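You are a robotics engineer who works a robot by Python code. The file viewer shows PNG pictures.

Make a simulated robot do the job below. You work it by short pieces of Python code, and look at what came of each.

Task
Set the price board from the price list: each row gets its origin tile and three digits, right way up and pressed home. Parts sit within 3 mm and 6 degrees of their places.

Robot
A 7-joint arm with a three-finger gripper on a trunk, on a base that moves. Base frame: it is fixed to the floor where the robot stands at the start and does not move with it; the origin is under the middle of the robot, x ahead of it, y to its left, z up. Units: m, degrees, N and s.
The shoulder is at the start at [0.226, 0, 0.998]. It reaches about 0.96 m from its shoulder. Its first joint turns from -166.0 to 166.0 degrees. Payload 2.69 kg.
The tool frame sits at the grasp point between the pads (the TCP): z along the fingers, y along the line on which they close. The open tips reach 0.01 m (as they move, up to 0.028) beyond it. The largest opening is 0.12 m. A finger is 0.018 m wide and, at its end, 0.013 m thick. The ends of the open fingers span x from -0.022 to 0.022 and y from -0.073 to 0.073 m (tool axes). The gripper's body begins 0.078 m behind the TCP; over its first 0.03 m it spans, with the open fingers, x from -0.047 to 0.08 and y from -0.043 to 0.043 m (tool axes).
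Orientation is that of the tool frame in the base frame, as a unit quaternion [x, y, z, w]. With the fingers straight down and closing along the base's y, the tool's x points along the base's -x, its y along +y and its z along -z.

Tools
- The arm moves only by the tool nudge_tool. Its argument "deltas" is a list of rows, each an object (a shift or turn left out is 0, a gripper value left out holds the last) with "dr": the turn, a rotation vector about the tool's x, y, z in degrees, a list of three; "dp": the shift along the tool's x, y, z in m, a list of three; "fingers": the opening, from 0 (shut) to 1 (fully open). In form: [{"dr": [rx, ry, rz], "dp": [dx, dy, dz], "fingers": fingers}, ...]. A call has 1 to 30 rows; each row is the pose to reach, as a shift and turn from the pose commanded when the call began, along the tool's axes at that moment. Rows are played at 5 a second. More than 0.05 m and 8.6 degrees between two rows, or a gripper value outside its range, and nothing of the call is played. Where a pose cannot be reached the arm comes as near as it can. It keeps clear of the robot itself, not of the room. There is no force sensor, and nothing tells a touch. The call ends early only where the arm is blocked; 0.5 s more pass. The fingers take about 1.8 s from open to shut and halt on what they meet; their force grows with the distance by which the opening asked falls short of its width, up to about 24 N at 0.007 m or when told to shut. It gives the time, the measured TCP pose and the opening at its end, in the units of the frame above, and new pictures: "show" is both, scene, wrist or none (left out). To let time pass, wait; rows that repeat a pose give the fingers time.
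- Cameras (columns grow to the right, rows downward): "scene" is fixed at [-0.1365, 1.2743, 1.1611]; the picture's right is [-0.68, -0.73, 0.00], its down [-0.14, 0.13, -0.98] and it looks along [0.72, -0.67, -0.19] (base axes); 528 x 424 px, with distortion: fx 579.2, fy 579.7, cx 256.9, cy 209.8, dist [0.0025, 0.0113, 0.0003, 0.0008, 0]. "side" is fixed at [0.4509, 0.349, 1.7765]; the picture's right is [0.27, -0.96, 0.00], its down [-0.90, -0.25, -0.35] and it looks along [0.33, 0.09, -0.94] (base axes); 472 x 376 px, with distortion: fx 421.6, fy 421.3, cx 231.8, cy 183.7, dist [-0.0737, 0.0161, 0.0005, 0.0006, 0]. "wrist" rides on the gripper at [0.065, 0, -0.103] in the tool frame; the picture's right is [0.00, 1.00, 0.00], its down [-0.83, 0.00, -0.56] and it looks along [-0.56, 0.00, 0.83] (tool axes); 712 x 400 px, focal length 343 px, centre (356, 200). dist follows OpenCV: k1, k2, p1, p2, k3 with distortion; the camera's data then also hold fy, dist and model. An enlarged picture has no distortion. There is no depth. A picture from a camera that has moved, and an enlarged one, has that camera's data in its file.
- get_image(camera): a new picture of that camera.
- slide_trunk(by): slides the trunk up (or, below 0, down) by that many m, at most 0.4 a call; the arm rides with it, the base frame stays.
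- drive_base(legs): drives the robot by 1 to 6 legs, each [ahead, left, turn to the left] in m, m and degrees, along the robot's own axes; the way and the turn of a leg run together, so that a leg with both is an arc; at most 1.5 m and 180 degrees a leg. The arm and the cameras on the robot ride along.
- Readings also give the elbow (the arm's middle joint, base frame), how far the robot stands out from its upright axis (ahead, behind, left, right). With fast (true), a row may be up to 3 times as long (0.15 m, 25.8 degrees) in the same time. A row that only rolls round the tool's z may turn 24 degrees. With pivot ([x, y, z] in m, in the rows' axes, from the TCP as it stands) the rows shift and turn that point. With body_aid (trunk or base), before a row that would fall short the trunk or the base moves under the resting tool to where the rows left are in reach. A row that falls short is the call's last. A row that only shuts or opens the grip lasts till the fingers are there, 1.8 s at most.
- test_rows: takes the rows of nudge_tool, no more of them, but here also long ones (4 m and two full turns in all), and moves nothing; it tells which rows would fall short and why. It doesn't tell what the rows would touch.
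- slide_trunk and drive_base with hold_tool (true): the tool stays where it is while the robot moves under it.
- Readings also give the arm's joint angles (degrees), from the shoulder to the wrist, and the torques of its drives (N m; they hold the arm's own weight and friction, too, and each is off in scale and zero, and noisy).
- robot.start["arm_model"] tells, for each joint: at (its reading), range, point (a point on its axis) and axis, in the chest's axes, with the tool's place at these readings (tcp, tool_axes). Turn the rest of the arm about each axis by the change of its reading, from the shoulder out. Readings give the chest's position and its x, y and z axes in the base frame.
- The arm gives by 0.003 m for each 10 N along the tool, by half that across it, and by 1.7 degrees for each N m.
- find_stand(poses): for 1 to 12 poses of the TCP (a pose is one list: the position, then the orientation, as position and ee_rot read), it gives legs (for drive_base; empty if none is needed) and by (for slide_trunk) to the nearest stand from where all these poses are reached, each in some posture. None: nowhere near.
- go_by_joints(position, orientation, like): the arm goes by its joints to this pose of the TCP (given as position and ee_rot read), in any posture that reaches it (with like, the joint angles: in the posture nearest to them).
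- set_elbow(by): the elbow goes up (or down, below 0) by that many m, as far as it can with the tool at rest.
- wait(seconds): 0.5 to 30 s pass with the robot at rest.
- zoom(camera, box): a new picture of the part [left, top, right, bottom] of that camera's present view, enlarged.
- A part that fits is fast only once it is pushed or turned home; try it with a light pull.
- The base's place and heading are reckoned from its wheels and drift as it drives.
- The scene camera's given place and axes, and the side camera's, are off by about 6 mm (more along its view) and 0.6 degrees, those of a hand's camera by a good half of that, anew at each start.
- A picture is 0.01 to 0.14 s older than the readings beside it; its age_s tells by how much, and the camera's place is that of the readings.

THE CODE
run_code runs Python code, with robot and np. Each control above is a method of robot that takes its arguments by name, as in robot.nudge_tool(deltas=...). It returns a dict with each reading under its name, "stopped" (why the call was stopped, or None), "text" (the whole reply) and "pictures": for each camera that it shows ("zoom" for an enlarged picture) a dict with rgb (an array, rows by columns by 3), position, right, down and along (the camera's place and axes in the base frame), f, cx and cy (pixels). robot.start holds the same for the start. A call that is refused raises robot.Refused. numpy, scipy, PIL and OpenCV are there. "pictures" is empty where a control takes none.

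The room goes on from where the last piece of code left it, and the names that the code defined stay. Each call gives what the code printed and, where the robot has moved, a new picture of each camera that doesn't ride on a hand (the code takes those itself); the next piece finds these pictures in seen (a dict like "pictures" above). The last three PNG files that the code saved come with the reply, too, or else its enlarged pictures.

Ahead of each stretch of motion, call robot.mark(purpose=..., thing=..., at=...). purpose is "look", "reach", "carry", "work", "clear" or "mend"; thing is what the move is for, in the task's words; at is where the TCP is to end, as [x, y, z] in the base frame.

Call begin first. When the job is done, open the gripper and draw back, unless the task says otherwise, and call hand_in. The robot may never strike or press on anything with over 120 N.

Request:
begin()

```text
The code runs in /workdir/runs/start0.
t: 0.0
position: [0.5242, 0.108, 1.0214]
ee_rot: [0.0, 1.0, -0.001, 0.0]
finger_gap: 0.1201
joint angles: [-83.4, 103.1, 52.2, 122.4, -123.6, -112.5, -50.4]
joint torques: [0.18, 13.13, -7.73, -4.57, -0.03, -0.04, 0.09]
elbow: [0.2913, 0.3392, 1.1002]
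trunk travel left (down, up): [-0.575, 0.038]
robot x, y, heading: [-0.0029, -0.0013, -0.0]
stands out: [0.574, 0.306, 0.411, 0.306]
chest position: [0.1255, 0.0002, 0.998]
chest axes: [[1.0, 0.0, 0.0], [0.0, 1.0, 0.0], [0.0, 0.0, 1.0]]
at 0 s; pictures: scene, side
```

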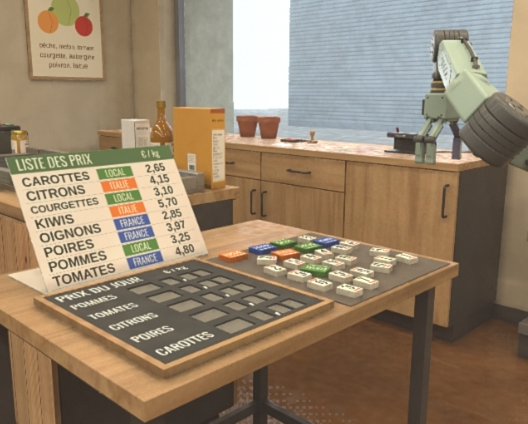

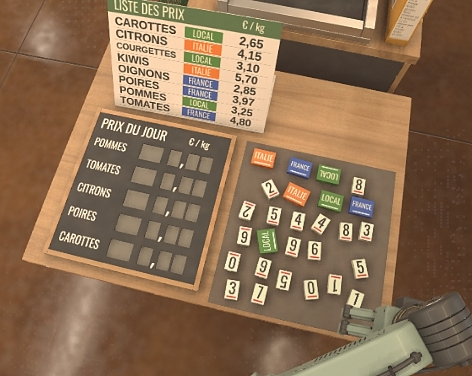

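```python
from PIL import Image
import cv2, json
print(robot.start.keys())
print(robot.start['text'])
print(robot.start['arm_model'])
for k,p in robot.start['pictures'].items():
    print(k,{a:b for a,b in p.items() if a!='rgb'}, p['rgb'].shape)
z1=robot.zoom(camera='side',box=[100,0,290,140])
z2=robot.zoom(camera='side',box=[35,100,245,300])
z3=robot.zoom(camera='side',box=[205,135,405,335])
for z in (z1,z2,z3):
    p=z['pictures']['zoom']; print({a:b for a,b in p.items() if a!='rgb'}, p['rgb'].shape)
```

```text
dict_keys(['stopped', 'text', 't', 'position', 'ee_rot', 'finger_gap', 'joint angles', 'joint torques', 'elbow', 'trunk travel left (down, up)', 'robot x, y, heading', 'stands out', 'chest position', 'chest axes', 'pictures', 'arm_model'])
t: 0.0
position: [0.5242, 0.108, 1.0214]
ee_rot: [0.0, 1.0, -0.001, 0.0]
finger_gap: 0.1201
joint angles: [-83.4, 103.1, 52.2, 122.4, -123.6, -112.5, -50.4]
joint torques: [0.18, 13.13, -7.73, -4.57, -0.03, -0.04, 0.09]
elbow: [0.2913, 0.3392, 1.1002]
trunk travel left (down, up): [-0.575, 0.038]
robot x, y, heading: [-0.0029, -0.0013, -0.0]
stands out: [0.574, 0.306, 0.411, 0.306]
chest position: [0.1255, 0.0002, 0.998]
chest axes: [[1.0, 0.0, 0.0], [0.0, 1.0, 0.0], [0.0, 0.0, 1.0]]
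{'at': [-83.39, 103.05, 52.18, 122.4, -123.57, -112.53, -50.39], 'range': [[-164.0, 164.0], [-66.0, 124.0], [-147.0, 147.0], [2.0, 147.0], [-164.0, 164.0], [-115.0, 115.0], [-172.0, 172.0]], 'point': [[0.1, 0.0, 0.1], [0.1, 0.0, 0.0], [0.1121, 0.1045, 0.0244], [0.1675, 0.3403, 0.1024], [0.2532, 0.2828, 0.1646], [0.3974, 0.1087, 0.2584], [0.3974, 0.1087, 0.1884]], 'axis': [[0.0, 0.0, -1.0], [0.9933, -0.1152, 0.0], [0.1122, 0.9677, 0.2259], [0.6297, 0.1066, -0.7695], [0.5889, -0.7115, 0.3833], [-0.7703, -0.6377, -0.0001], [0.0002, 0.0, -1.0]], 'slides': [False, False, False, False, False, False, False], 'tcp': [0.3974, 0.1087, 0.023], 'tool_axes': [[-1.0, -0.0001, -0.0002], [-0.0001, 1.0, 0.0], [0.0002, 0.0, -1.0]]}
scene {'position': array([-0.1365,  1.2743,  1.1611]), 'right': array([-0.6799, -0.7333,  0.    ]), 'down': array([-0.1408,  0.1306, -0.9814]), 'along': array([ 0.7197, -0.6672, -0.192 ]), 'f': 579.2, 'cx': 256.9, 'cy': 209.8, 'fy': 579.7, 'dist': array([0.0025, 0.0113, 0.0003, 0.0008, 0.    ]), 'model': 'radial', 'age_s': 0.074} (424, 528, 3)
wrist {'position': array([0.4589, 0.1083, 1.1237]), 'right': array([-0.0055,  1.    , -0.    ]), 'down': array([0.8305, 0.0046, 0.5569]), 'along': array([ 0.5568,  0.0031, -0.8306]), 'f': 342.8, 'cx': 356.0, 'cy': 200.0, 'age_s': 0.048} (400, 712, 3)
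side {'position': array([0.4509, 0.349 , 1.7765]), 'right': array([ 0.2686, -0.9633,  0.    ]), 'down': array([-0.9038, -0.252 , -0.3458]), 'along': array([ 0.3331,  0.0929, -0.9383]), 'f': 421.6, 'cx': 231.8, 'cy': 183.7, 'fy': 421.3, 'dist': array([-0.0737,  0.0161,  0.0005,  0.0006,  0.    ]), 'model': 'radial', 'age_s': 0.104} (376, 472, 3)
{'position': array([0.4509, 0.349 , 1.7765]), 'right': array([ 0.2686, -0.9633,  0.    ]), 'down': array([-0.9038, -0.252 , -0.3458]), 'along': array([ 0.3331,  0.0929, -0.9383]), 'f': 1026.7, 'cx': 328.1, 'cy': 470.2, 'age_s': 0.104} (376, 472, 3)
{'position': array([0.4509, 0.349 , 1.7765]), 'right': array([ 0.2686, -0.9633,  0.    ]), 'down': array([-0.9038, -0.252 , -0.3458]), 'along': array([ 0.3331,  0.0929, -0.9383]), 'f': 776.7, 'cx': 409.1, 'cy': 157.3, 'age_s': 0.104} (376, 472, 3)
{'position': array([0.4509, 0.349 , 1.7765]), 'right': array([ 0.2686, -0.9633,  0.    ]), 'down': array([-0.9038, -0.252 , -0.3458]), 'along': array([ 0.3331,  0.0929, -0.9383]), 'f': 778.1, 'cx': 97.9, 'cy': 91.1, 'age_s': 0.104} (376, 472, 3)
at 0 s; pictures: 002_zoom.png, 003_zoom.png, 004_zoom.png
```

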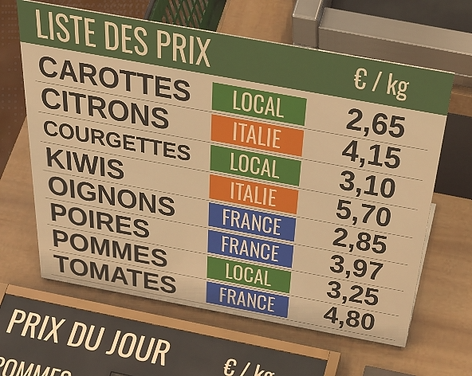

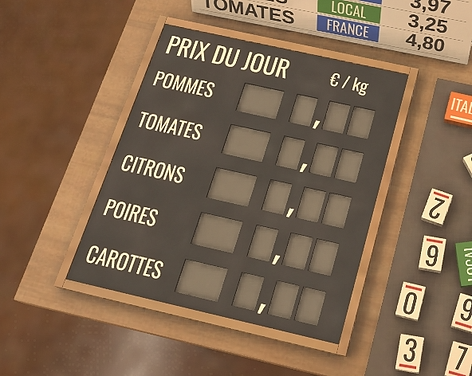

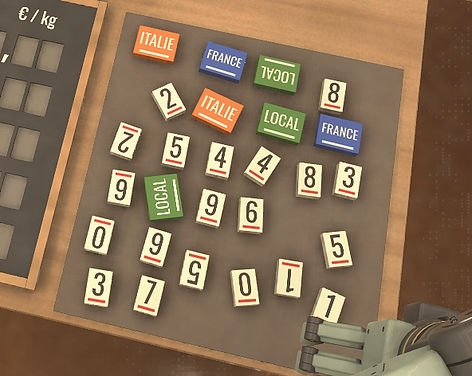

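```python
import os
def save(p,name,scale=1):
    im=Image.fromarray(p['rgb'] if isinstance(p,dict) else p)
    if scale!=1: im=im.resize((int(im.width*scale),int(im.height*scale)),Image.LANCZOS)
    im.save(name)
w=robot.get_image(camera='wrist')['pictures']['wrist']
save(w,'w0.png',2)
z=robot.zoom(camera='scene',box=[200,200,440,330])['pictures']['zoom']; save(z,'s1.png',2)
z=robot.zoom(camera='scene',box=[120,240,340,380])['pictures']['zoom']; save(z,'s2.png',2)
```

```text
at 0 s; pictures: w0.png, s1.png, s2.png
```

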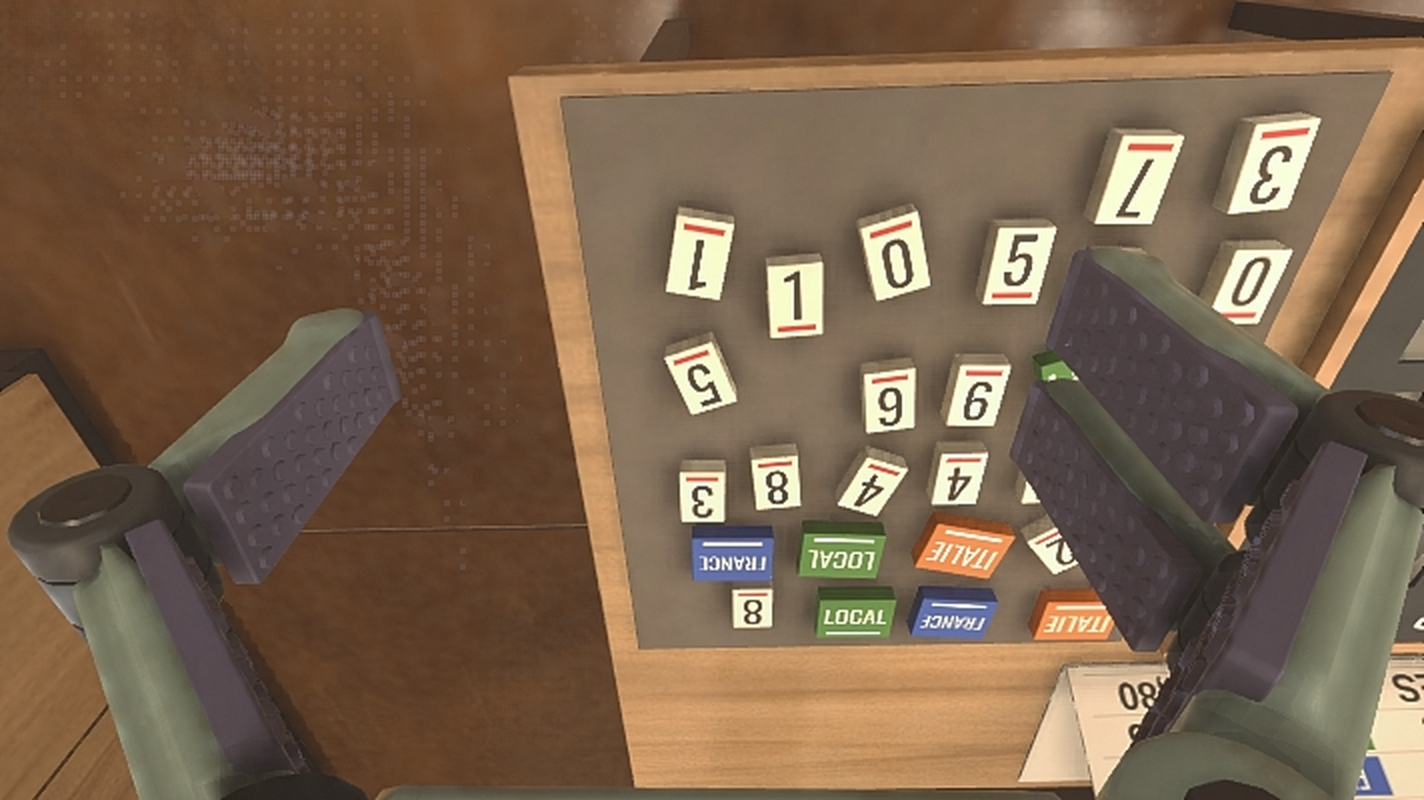

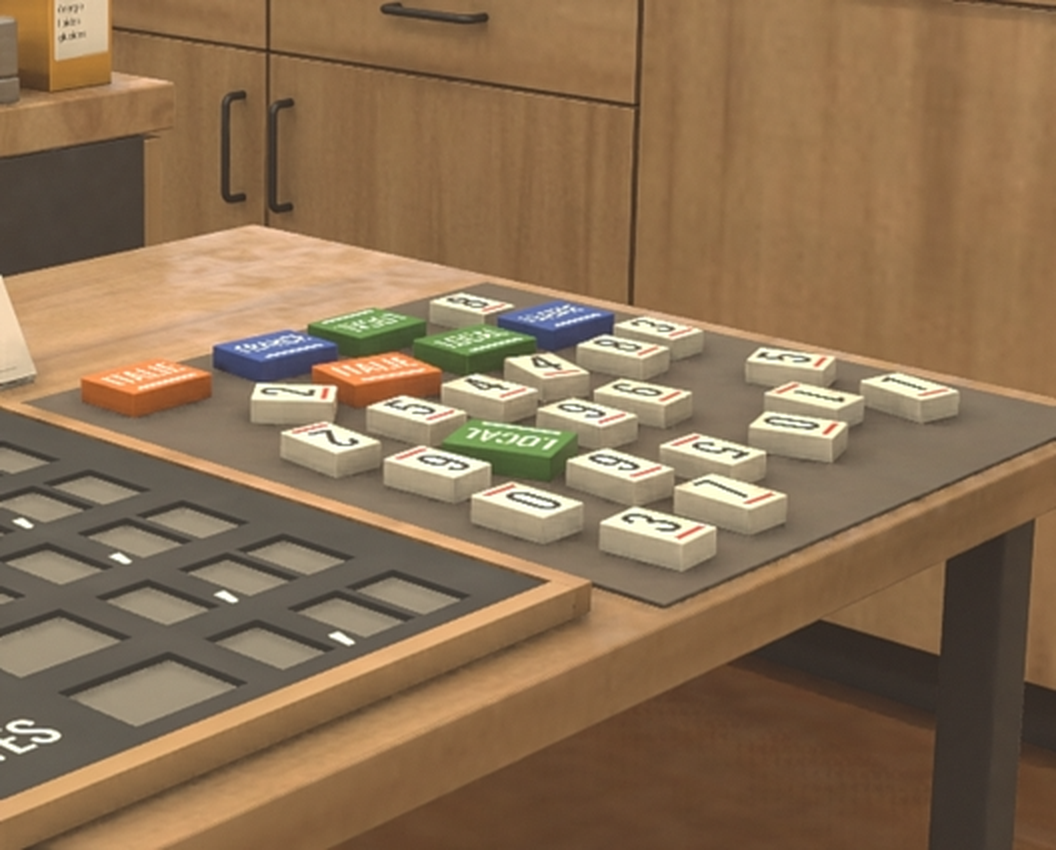

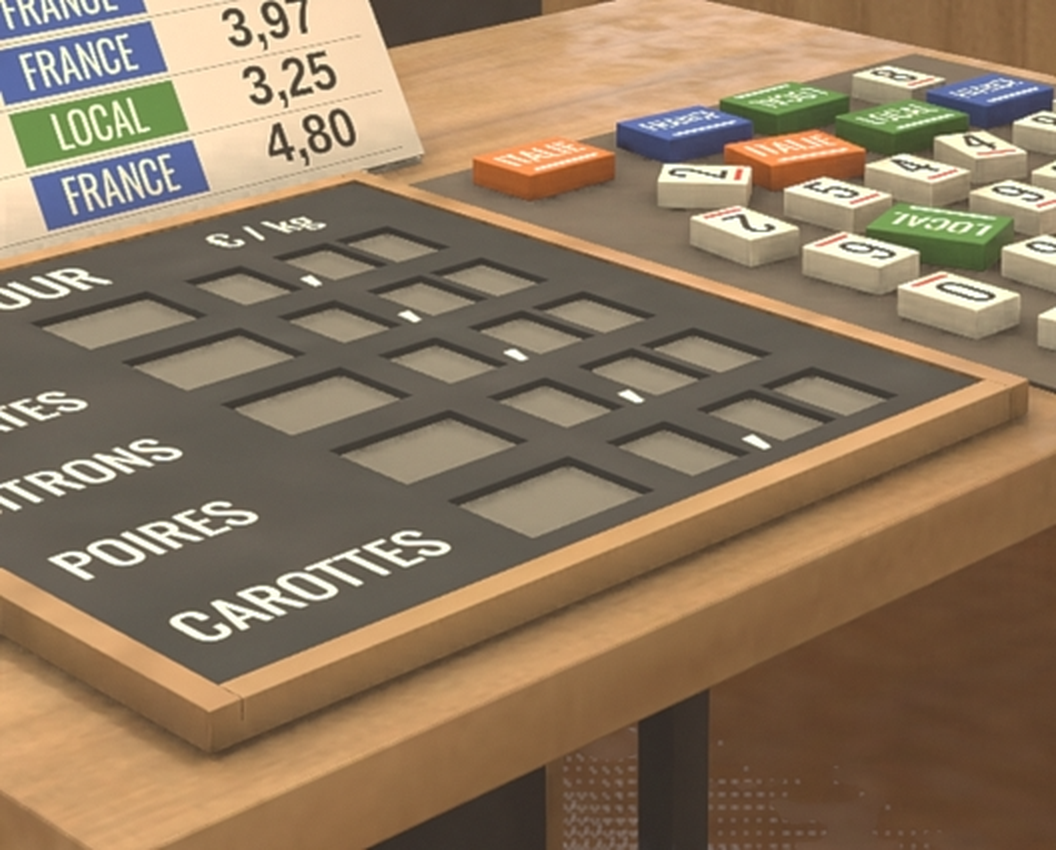

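```python
from scipy.spatial.transform import Rotation as Rot
from scipy.optimize import least_squares
def camR(p): return np.array([p['right'],p['down'],p['along']],float)
def mosaic(cam,box,k=4.0,base=None):
    # one undistorted picture, k times enlarged, of box
    if base is None: base=robot.get_image(camera=cam)['pictures'][cam]
    H,W=base['rgb'].shape[:2]
    bw,bh=W/k,H/k
    F=base['f']*k
    x0,y0,x1,y1=box
    cx=(base['cx']-x0)*k; cy=(base['cy']-y0)*k
    OW,OH=int((x1-x0)*k),int((y1-y0)*k)
    acc=np.zeros((OH,OW,3));wt=np.zeros((OH,OW))
    nx=max(1,int(np.ceil((x1-x0-bw)/(bw*0.8)))+1); ny=max(1,int(np.ceil((y1-y0-bh)/(bh*0.8)))+1)
    for xx in np.linspace(x0,max(x0,x1-bw),nx):
        for yy in np.linspace(y0,max(y0,y1-bh),ny):
            z=robot.zoom(camera=cam,box=[float(xx),float(yy),float(min(W,xx+bw)),float(min(H,yy+bh))])['pictures']['zoom']
            s=F/z['f']
            M=np.array([[s,0,cx-s*z['cx']],[0,s,cy-s*z['cy']]])
            h,w_=z['rgb'].shape[:2]
            m=np.minimum.outer(np.minimum(np.arange(h),np.arange(h)[::-1]),np.minimum(np.arange(w_),np.arange(w_)[::-1])).astype(np.float32)
            m=np.clip(m-2,0,30)
            a=cv2.warpAffine(z['rgb'].astype(np.float32),M,(OW,OH),flags=cv2.INTER_CUBIC); mm=cv2.warpAffine(m,M,(OW,OH))
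            acc+=a*mm[...,None]; wt+=mm
    out=dict(rgb=np.clip(acc/np.maximum(wt,1e-6)[...,None],0,255).astype(np.uint8),position=np.array(z['position']),right=np.array(z['right']),down=np.array(z['down']),along=np.array(z['along']),f=F,cx=cx,cy=cy)
    return out
import time
t0=time.time()
Mside=mosaic('side',[10,95,425,350],4.0)
print(time.time()-t0)
Mscene=mosaic('scene',[20,215,470,400],4.0)
Mw0=mosaic('wrist',[240,10,712,340],3.0)
save(Mside,'mside.png');save(Mscene,'mscene.png');save(Mw0,'mw0.png')
print(time.time()-t0, robot.get_image(camera='side')['text'])
```

```text
19.41114377975464
44.08298397064209 taken
at 0 s; pictures: mside.png, mscene.png, mw0.png
```

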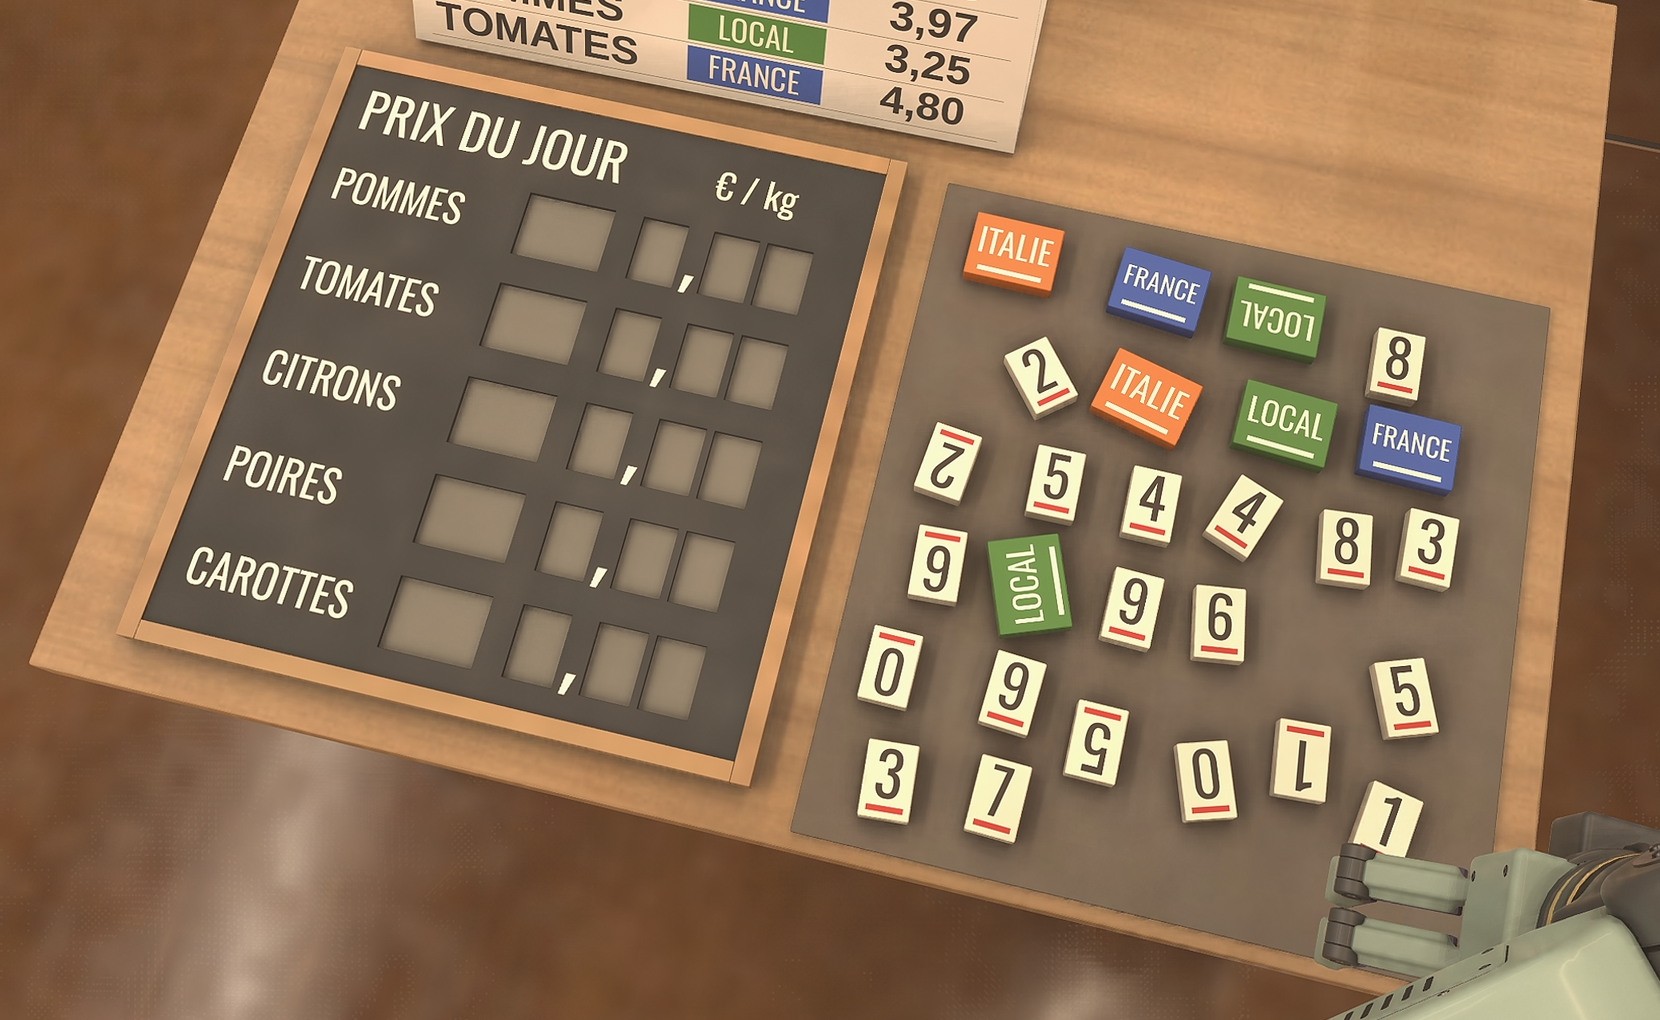

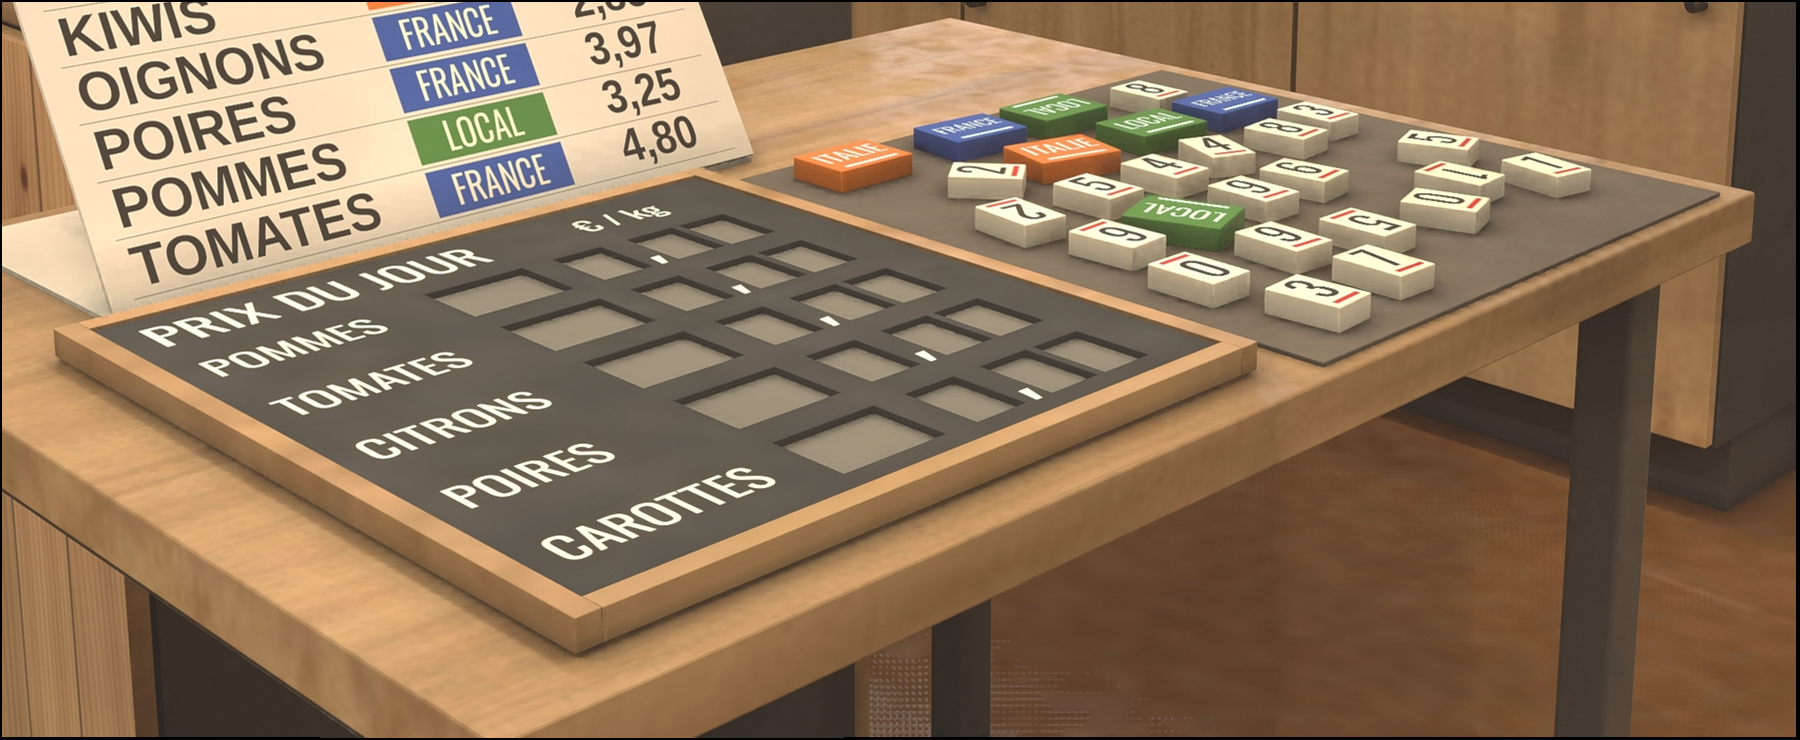

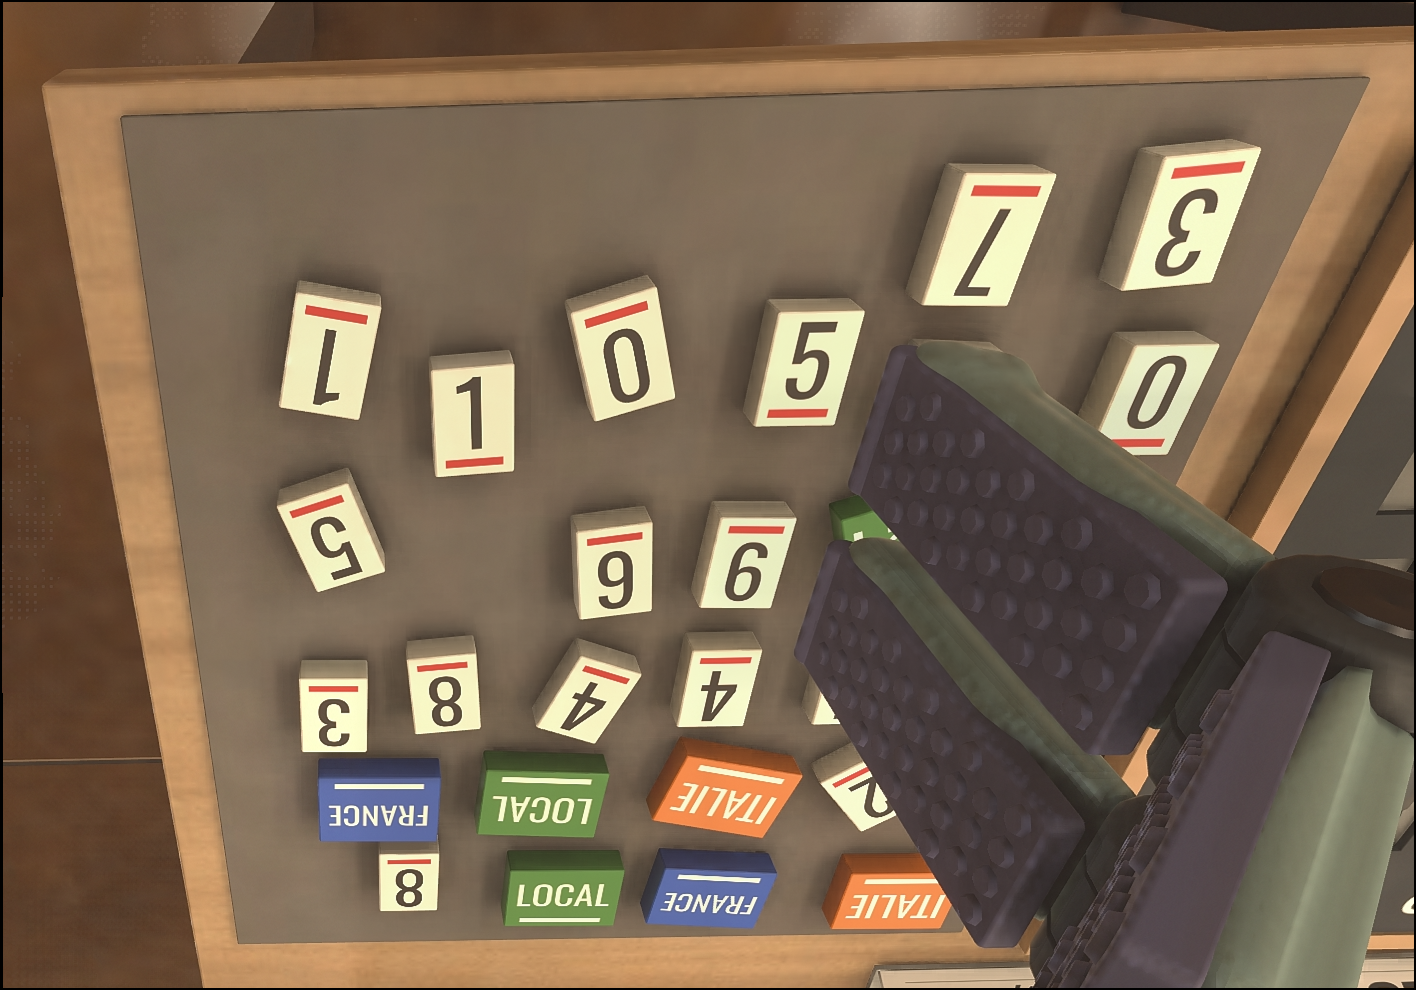

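```python
def ray(p,uv):
    uv=np.atleast_2d(np.array(uv,float))
    d=np.c_[(uv[:,0]-p['cx'])/p['f'],(uv[:,1]-p['cy'])/p['f'],np.ones(len(uv))]@camR(p)
    return d
def onz(p,uv,z):
    d=ray(p,uv); o=np.array(p['position'])
    return o+d*((z-o[2])/d[:,2])[:,None]
def proj(p,X):
    X=np.atleast_2d(np.array(X,float)); c=(X-p['position'])@camR(p).T
    return np.c_[p['f']*c[:,0]/c[:,2]+p['cx'],p['f']*c[:,1]/c[:,2]+p['cy']]
def tri(obs):
    A=np.zeros((3,3));b=np.zeros(3)
    for p,uv in obs:
        d=ray(p,uv)[0]; d/=np.linalg.norm(d); P=np.eye(3)-np.outer(d,d); A+=P; b+=P@p['position']
    X=np.linalg.solve(A,b)
    return X,[np.round(proj(p,X)[0]-uv,1) for p,uv in obs]
def redbars(p,mina=20):
    im=p['rgb'].astype(int); r,g,b=im[...,0],im[...,1],im[...,2]
    m=((r-g>70)&(g-b<28)&(r>170)).astype(np.uint8)
    n,lab,st,c=cv2.connectedComponentsWithStats(m)
    return [(c[i],st[i,4]) for i in range(1,n) if st[i,4]>=mina]
for nm,p in (('side',Mside),('scene',Mscene),('w',Mw0)):
    print(nm,[(tuple(np.round(c,1)),int(a)) for c,a in redbars(p)])
print(tri([(Mside,(791,831)),(Mscene,(1325,362)),(Mw0,(1369,77))]))
print(tri([(Mside,(1550,308)),(Mw0,(238,943))]))
print(tri([(Mside,(749,786)),(Mscene,(1257,343))]))
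print(tri([(Mside,(118,634)),(Mscene,(578,620))]))
print(tri([(Mside,(345,46)),(Mscene,(54,329))]))
print(tri([(Mside,(884,808)),(Mscene,(1346,296)),(Mw0,(1208,170))]))
```

```text
side [((np.float64(1394.4), np.float64(386.9)), 156), ((np.float64(1053.0), np.float64(396.6)), 179), ((np.float64(956.8), np.float64(436.5)), 180), ((np.float64(1050.8), np.float64(507.0)), 185), ((np.float64(1147.1), np.float64(528.5)), 182), ((np.float64(1230.4), np.float64(536.4)), 179), ((np.float64(942.2), np.float64(536.2)), 186), ((np.float64(1426.0), np.float64(572.4)), 183), ((np.float64(1345.1), np.float64(572.6)), 174), ((np.float64(1126.7), np.float64(633.1)), 202), ((np.float64(896.5), np.float64(638.5)), 204), ((np.float64(1218.7), np.float64(649.4)), 191), ((np.float64(1102.4), np.float64(713.5)), 200), ((np.float64(1004.7), np.float64(718.7)), 208), ((np.float64(1412.2), np.float64(724.8)), 186), ((np.float64(1305.1), np.float64(730.9)), 189), ((np.float64(883.7), np.float64(808.7)), 215), ((np.float64(1210.1), np.float64(809.0)), 198), ((np.float64(991.0), np.float64(825.8)), 200)]
scene [((np.float64(1337.6), np.float64(115.6)), 27), ((np.float64(1308.9), np.float64(132.0)), 32), ((np.float64(1464.9), np.float64(141.9)), 37), ((np.float64(1434.2), np.float64(166.8)), 31), ((np.float64(1014.8), np.float64(170.4)), 49), ((np.float64(1185.7), np.float64(170.3)), 45), ((np.float64(1567.2), np.float64(170.0)), 30), ((np.float64(1328.4), np.float64(173.5)), 42), ((np.float64(1119.8), np.float64(190.6)), 47), ((np.float64(1275.2), np.float64(193.6)), 48), ((np.float64(1473.7), np.float64(202.8)), 54), ((np.float64(1000.9), np.float64(203.0)), 45), ((np.float64(1342.3), np.float64(214.1)), 58), ((np.float64(1092.1), np.float64(226.1)), 58), ((np.float64(1306.5), np.float64(242.2)),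 70), ((np.float64(1173.5), np.float64(259.2)), 74), ((np.float64(1409.1), np.float64(266.4)), 78), ((np.float64(1345.8), np.float64(296.9)), 91)]
w [((np.float64(1207.6), np.float64(169.6)), 723), ((np.float64(1005.6), np.float64(190.6)), 667), ((np.float64(615.8), np.float64(314.2)), 552), ((np.float64(335.8), np.float64(314.3)), 561), ((np.float64(796.9), np.float64(412.9)), 495), ((np.float64(1139.1), np.float64(442.3)), 370), ((np.float64(474.1), np.float64(462.0)), 420), ((np.float64(316.2), np.float64(506.2)), 379), ((np.float64(756.6), np.float64(529.3)), 414), ((np.float64(613.9), np.float64(538.6)), 377), ((np.float64(725.6), np.float64(660.2)), 309), ((np.float64(441.7), np.float64(666.4)), 289), ((np.float64(605.3), np.float64(674.4)), 275), ((np.float64(333.4), np.float64(688.6)), 281), ((np.float64(850.6), np.float64(776.9)), 173), ((np.float64(409.7), np.float64(861.4)), 177)]
(array([0.51051581, 0.42625195, 0.76996987]), [array([-5.2,  0.7]), array([ 3.6, -1.8]), array([-11.2,   7.7])])
(array([0.95783457, 0.04653317, 0.75961927]), [array([-4.3,  0.1]), array([-4.4,  1.7])])
(array([0.52979823, 0.45418402, 0.78014135]), [array([-1. , -2.7]), array([3.1, 0.5])])
(array([0.51488581, 0.84561102, 0.77558127]), [array([-3.5, -5.9]), array([10.4,  3.9])])
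(array([0.92474702, 0.86599172, 0.78063946]), [array([-6.1, -8. ]), array([11.9,  6.6])])
(array([0.53579366, 0.37760018, 0.78492557]), [array([-5.1,  1.1]), array([ 3.9, -0.9]), array([-9.3,  9. ])])
at 0 s; pictures: none, as the robot has not moved
```

```python
def corr(p,d):
    # d: shift (cam axes, m) and turn (cam axes, rad)
    R=camR(p); q=dict(p)
    q['position']=np.array(p['position'])+d[:3]@R
    Rn=Rot.from_rotvec(d[3:6]).as_matrix().T@R
    q['right'],q['down'],q['along']=Rn
    return q
bs=[c for c,a in redbars(Mside)]; bc=[c for c,a in redbars(Mscene) if a>40]; bw=[c for c,a in redbars(Mw0) if a not in (370,173)]
Ps=onz(Mside,bs,0.785)
obs=[]
for i,c in enumerate(bs): obs.append(('side',i,c,0.5))
for nm,p,l,s in (('scene',Mscene,bc,0.7),('w',Mw0,bw,0.5)):
    pr=proj(p,Ps)
    for c in l:
        dd=np.linalg.norm(pr-c,axis=1); j=dd.argmin()
        if dd[j]<28: obs.append((nm,j,c,s))
        else: print('unmatched',nm,c)
def commas(p,pts,r=14):
    out=[]
    g=p['rgb'].astype(float).mean(2)
    for u,v in pts:
        u=int(u);v=int(v)
        s=g[v-r:v+r+1,u-r:u+r+1]; wgt=np.clip((s-160)/60,0,1)
        yy,xx=np.mgrid[v-r:v+r+1,u-r:u+r+1]
        out.append(np.array([(wgt*xx).sum(),(wgt*yy).sum()])/wgt.sum())
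    return out
cs=commas(Mside,[(686,282),(658,375),(629,472),(599,575),(567,683)],16)
cc=commas(Mscene,[(659,259),(741,289),(829,321),(926,356),(1031,393)],14)
print(cs,cc)
n=len(bs)
for i in range(5): obs.append(('side',n+i,cs[i],0.5)); obs.append(('scene',n+i,cc[i],0.7))
obs+= [('side',n+5,np.array((791,831.)),1.5),('scene',n+5,np.array((1325,362.)),1.5),('w',n+5,np.array((1369,77.)),1.5),
 ('side',n+6,np.array((1550,308.)),1.5),('w',n+6,np.array((238,943.)),1.5),
 ('side',n+7,np.array((749,786.)),1.5),('scene',n+7,np.array((1257,343.)),1.5),
 ('side',n+8,np.array((118,634.)),1.5),('scene',n+8,np.array((578,620.)),1.5),
 ('side',n+9,np.array((345,46.)),1.5),('scene',n+9,np.array((54,329.)),1.5)]
grp=[0]*n+[1]*5+[2,2,3,3,3]
P0=np.vstack([Ps,onz(Mside,cs,0.78),onz(Mside,[(791,831),(1550,308),(749,786),(118,634),(345,46)],0.775)])
cams0={'side':Mside,'scene':Mscene,'w':Mw0}
def unpack(x):
    cams={k:corr(cams0[k],x[6*i:6*i+6]) for i,k in enumerate(('side','scene','w'))}
    zs=x[18:22]; P=np.c_[x[22:].reshape(-1,2),zs[grp]]
    return cams,P
def res(x):
    cams,P=unpack(x); r=[]
    for nm,j,c,s in obs: r+=list((proj(cams[nm],P[j])[0]-c)/s)
    sg=np.array([.004,.004,.007,.006,.006,.006]*2+[.002,.002,.003,.0035,.0035,.0035])
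    return np.r_[r,x[:18]/sg]
x0=np.r_[np.zeros(18),[.785,.78,.77,.78],P0[:,:2].ravel()]
s=least_squares(res,x0,loss='soft_l1',x_scale=0.001)
cams,P=unpack(s.x); print(np.round(s.x[:18].reshape(3,6)*1000,1), s.x[18:22], np.abs(s.fun).max(), np.sqrt((s.fun**2).mean()))
C=np.linalg.inv(s.jac.T@s.jac); print(np.sqrt(np.diag(C))[18:26])
print(np.round(P,4))
def ortho(p,z,xr,yr,res_=0.0005):
    # top view: up = +x, left = +y
    xs=np.arange(xr[1],xr[0],-res_); ys=np.arange(yr[1],yr[0],-res_)
    X,Y=np.meshgrid(xs,ys,indexing='ij')
    pts=np.c_[X.ravel(),Y.ravel(),np.full(X.size,z)]
    uv=proj(p,pts).astype(np.float32)
    c=(pts-p['position'])@np.array(p['along']); uv[c<=0]=-10
    return cv2.remap(p['rgb'],uv[:,0].reshape(X.shape),uv[:,1].reshape(X.shape),cv2.INTER_CUBIC)
save(ortho(cams['side'],s.x[18],(0.48,0.98),(0.02,0.46),0.0004),'o1.png')
save(ortho(cams['side'],s.x[19],(0.48,0.98),(0.42,0.90),0.0004),'o2.png')
```

```text
unmatched w [335.79322638 314.29946524]
[array([684.83841409, 282.81606472]), array([656.89957708, 376.86678   ]), array([627.91155059, 474.35835247]), array([597.55413594, 576.39446594]), array([565.87132475, 682.87775852])] [array([659.04197865, 258.94232914]), array([741.09262706, 288.62813171]), array([829.38789572, 320.58640596]), array([925.55483442, 355.39030343]), array([1030.00768381,  393.18921385])]
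[[-2.4 -0.8 -4.5 -2.1 -4.1  3.5]
 [-0.7 -0.2  5.6 -7.2  2.1 -3.4]
 [-0.4 -0.5  0.2 -1.6 -0.7 -6.5]] [0.77839689 0.77587047 0.76420488 0.77642042] 1.8507710232220862 0.30209497684482584
[0.00323387 0.00318814 0.00332178 0.00321586 0.00370211 0.00253497
 0.0032004  0.00254781]
[[0.8656 0.1414 0.7784]
 [0.8026 0.3462 0.7784]
 [0.7612 0.3978 0.7784]
 [0.7328 0.3308 0.7784]
 [0.7352 0.2712 0.7784]
 [0.7438 0.221  0.7784]
 [0.6975 0.3904 0.7784]
 [0.7533 0.1031 0.7784]
 [0.7402 0.1499 0.7784]
 [0.6693 0.2692 0.7784]
 [0.6298 0.4005 0.7784]
 [0.6744 0.214  0.7784]
 [0.6193 0.2723 0.7784]
 [0.6011 0.3268 0.7784]
 [0.661  0.0962 0.7784]
 [0.641  0.1559 0.7784]
 [0.533  0.3816 0.7784]
 [0.5828 0.2004 0.7784]
 [0.5401 0.3197 0.7784]
 [0.8159 0.5933 0.7759]
 [0.7499 0.5906 0.7759]
 [0.6843 0.588  0.7759]
 [0.6184 0.5853 0.7759]
 [0.5526 0.5827 0.7759]
 [0.5075 0.4305 0.7642]
 [0.9516 0.0503 0.7642]
 [0.5245 0.4603 0.7764]
 [0.5084 0.8515 0.7764]
 [0.9207 0.8695 0.7764]]
at 0 s; pictures: o1.png, o2.png
```

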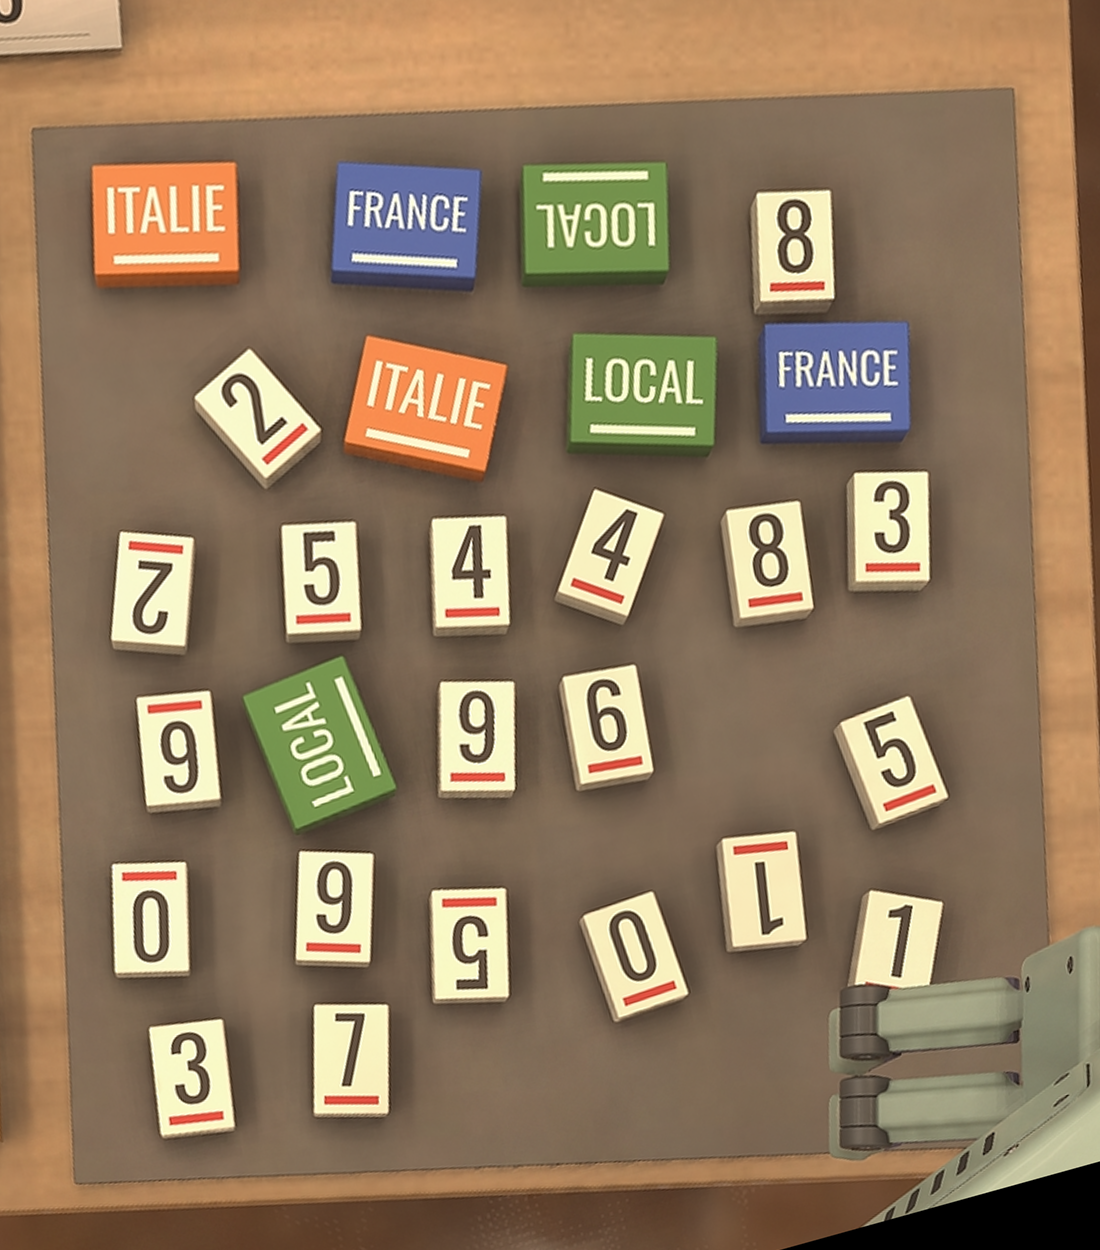

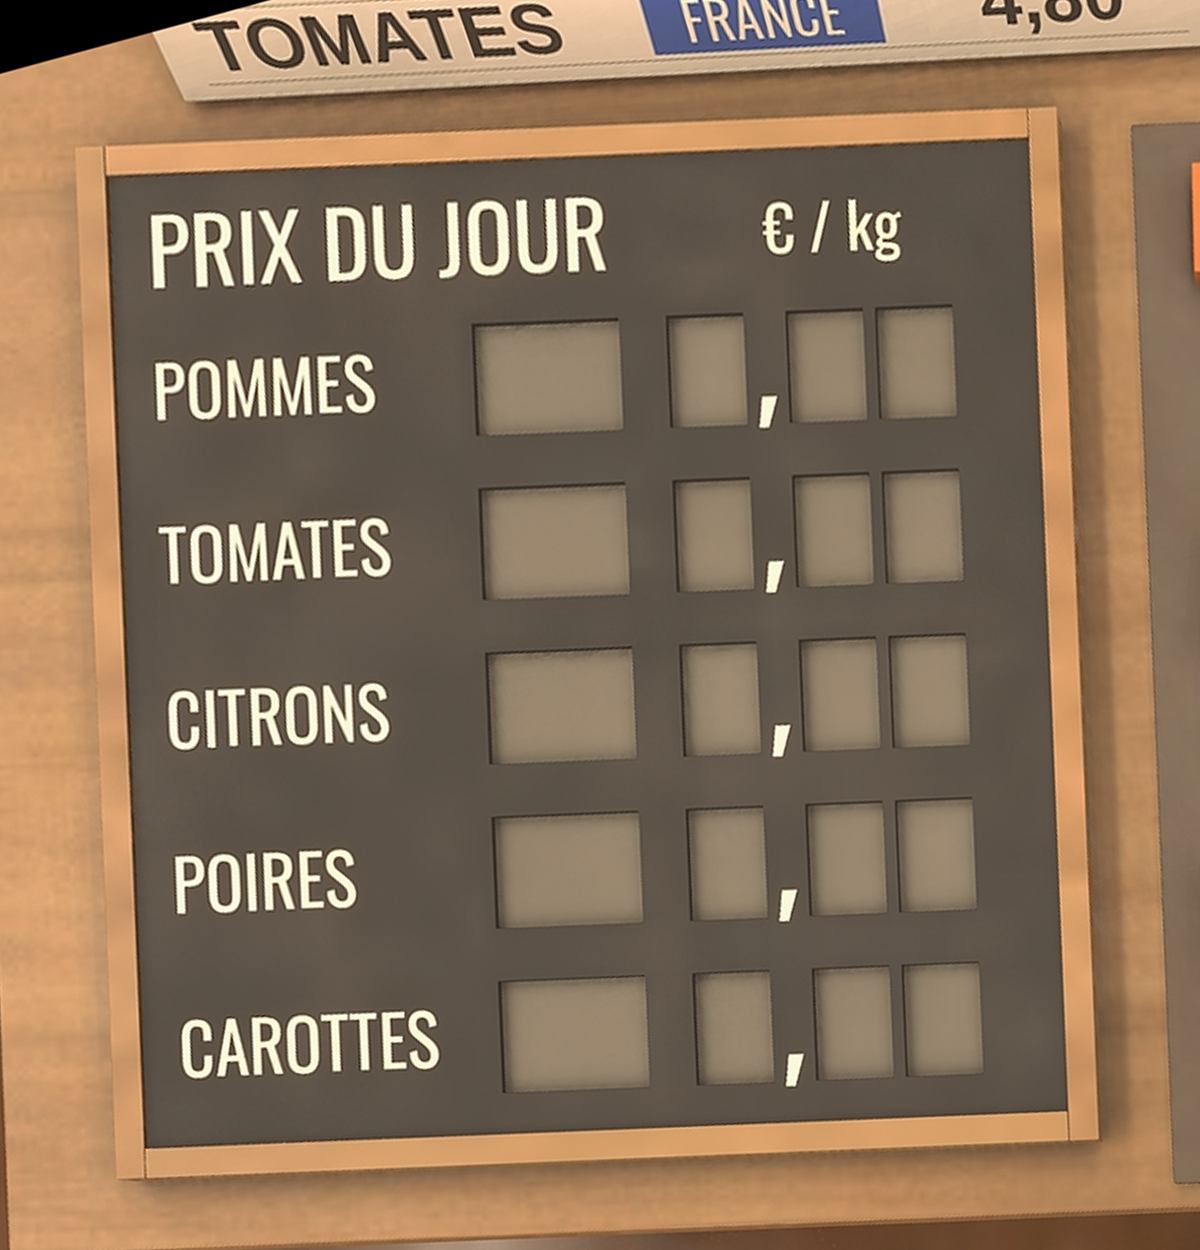

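```python
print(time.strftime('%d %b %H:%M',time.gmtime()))
from scipy.ndimage import map_coordinates, gaussian_filter
side=cams['side']; scene=cams['scene']; ZT=s.x[18]; ZB=s.x[19]; ZM=s.x[20]
def o1(u,v): return np.array([0.98-v*0.0004,0.46-u*0.0004])
# name: pixel centre in o1, heading of the tile's "up" (deg, 0=+x, + = to the left), width
raw={'IT_a':(166,219,0.7,.058),'FR_a':(407,220,-3.3,.058),'LO_a':(596,218,181,.058),'8_a':(795,246,1,.03),
'2_a':(257,413,39,.03),'IT_b':(426,403,-12,.058),'LO_b':(643,390,-1.5,.058),'FR_b':(838,377,1,.058),
'2_b':(153,589,175.5,.03),'5_a':(320,577,2.5,.03),'4_a':(471,571,1.5,.03),'4_b':(611,552,-23,.03),'8_b':(769,559,7.5,.03),'3_a':(891,527,1,.03),
'6_b':(178,748,184.5,.03),'LO_c':(320,740,112,.058),'9_a':(477,736,-0.5,.03),'6_a':(608,724,9,.03),'5_b':(893,760,21,.03),
'0_b':(150,917,181.5,.03),'9_b':(335,906,-1.5,.03),'5_c':(469,943,181,.03),'0_a':(636,954,17,.03),'1_b':(764,888,185,.03),'1_a':(899,949,-9,.03),
'3_b':(192,1076,4.5,.03),'7_a':(351,1059,0,.03)}
T={k:dict(c=o1(u,v),a=np.radians(a),w=w_,l=.044) for k,(u,v,a,w_) in raw.items()}
def axes(a): return np.array([np.cos(a),np.sin(a)]),np.array([-np.sin(a),np.cos(a)])
def rect(c,a,l,w,z):
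    u,v=axes(a); return np.array([[*(c+su*u*l/2+sv*v*w/2),z] for su,sv in ((1,1),(1,-1),(-1,-1),(-1,1))])
def sample(p,X):
    uv=proj(p,X.reshape(-1,3))
    if 'f32' not in p: p['f32']=p['rgb'].astype(np.float32)
    o=np.stack([map_coordinates(p['f32'][...,k],[uv[:,1],uv[:,0]],order=1,mode='nearest') for k in range(3)],-1)
    return o.reshape(X.shape)
def profile(p,A,B,nrm,rng=0.002,n=12,st=0.00005,m=0.12):
    t=np.linspace(m,1-m,n); d=np.arange(-rng,rng+1e-9,st)
    X=A+(B-A)*t[:,None,None]+d[None,:,None]*nrm
    return t,d,sample(p,X)
import matplotlib
```

```text
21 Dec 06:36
Traceback (most recent call last):
  File "code6", line 26, in <module>
    import matplotlib
ModuleNotFoundError: No module named 'matplotlib'
at 0 s; pictures: none, as the robot has not moved
```

```python
za=robot.zoom(camera='scene',box=[205,285,293,355])['pictures']['zoom']; save(za,'a.png',2.5)
zb=robot.zoom(camera='scene',box=[300,250,388,320])['pictures']['zoom']; save(zb,'b.png',2.5)
zc=robot.zoom(camera='side',box=[120,220,199,283])['pictures']['zoom']; save(zc,'c.png',2.5)
def quat_yaw(psi):
    # fingers down; tool y along heading psi
    y=np.array([np.cos(psi),np.sin(psi),0]); z=np.array([0,0,-1.]); x=np.cross(y,z)
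    return Rot.from_matrix(np.c_[x,y,z])
for psi in (0,180):
    q=list(quat_yaw(np.radians(psi)).as_quat())
    poses=[[x,y,z]+q for x,y,z in ((.83,.68,.8),(.56,.67,.8),(.893,.297,.8),(.83,.126,.8),(.6,.1,.8),(.55,.38,.8),(.55,.38,.87),(.893,.297,.86))]
    r=robot.find_stand(poses=poses); print(r['text'])
```

```text
legs: [[0.225, 0.225, 0.0]]
by: -0.2
legs: [[0.225, 0.225, 0.0]]
by: -0.2
at 0 s; pictures: scene, side, a.png, b.png, c.png
```

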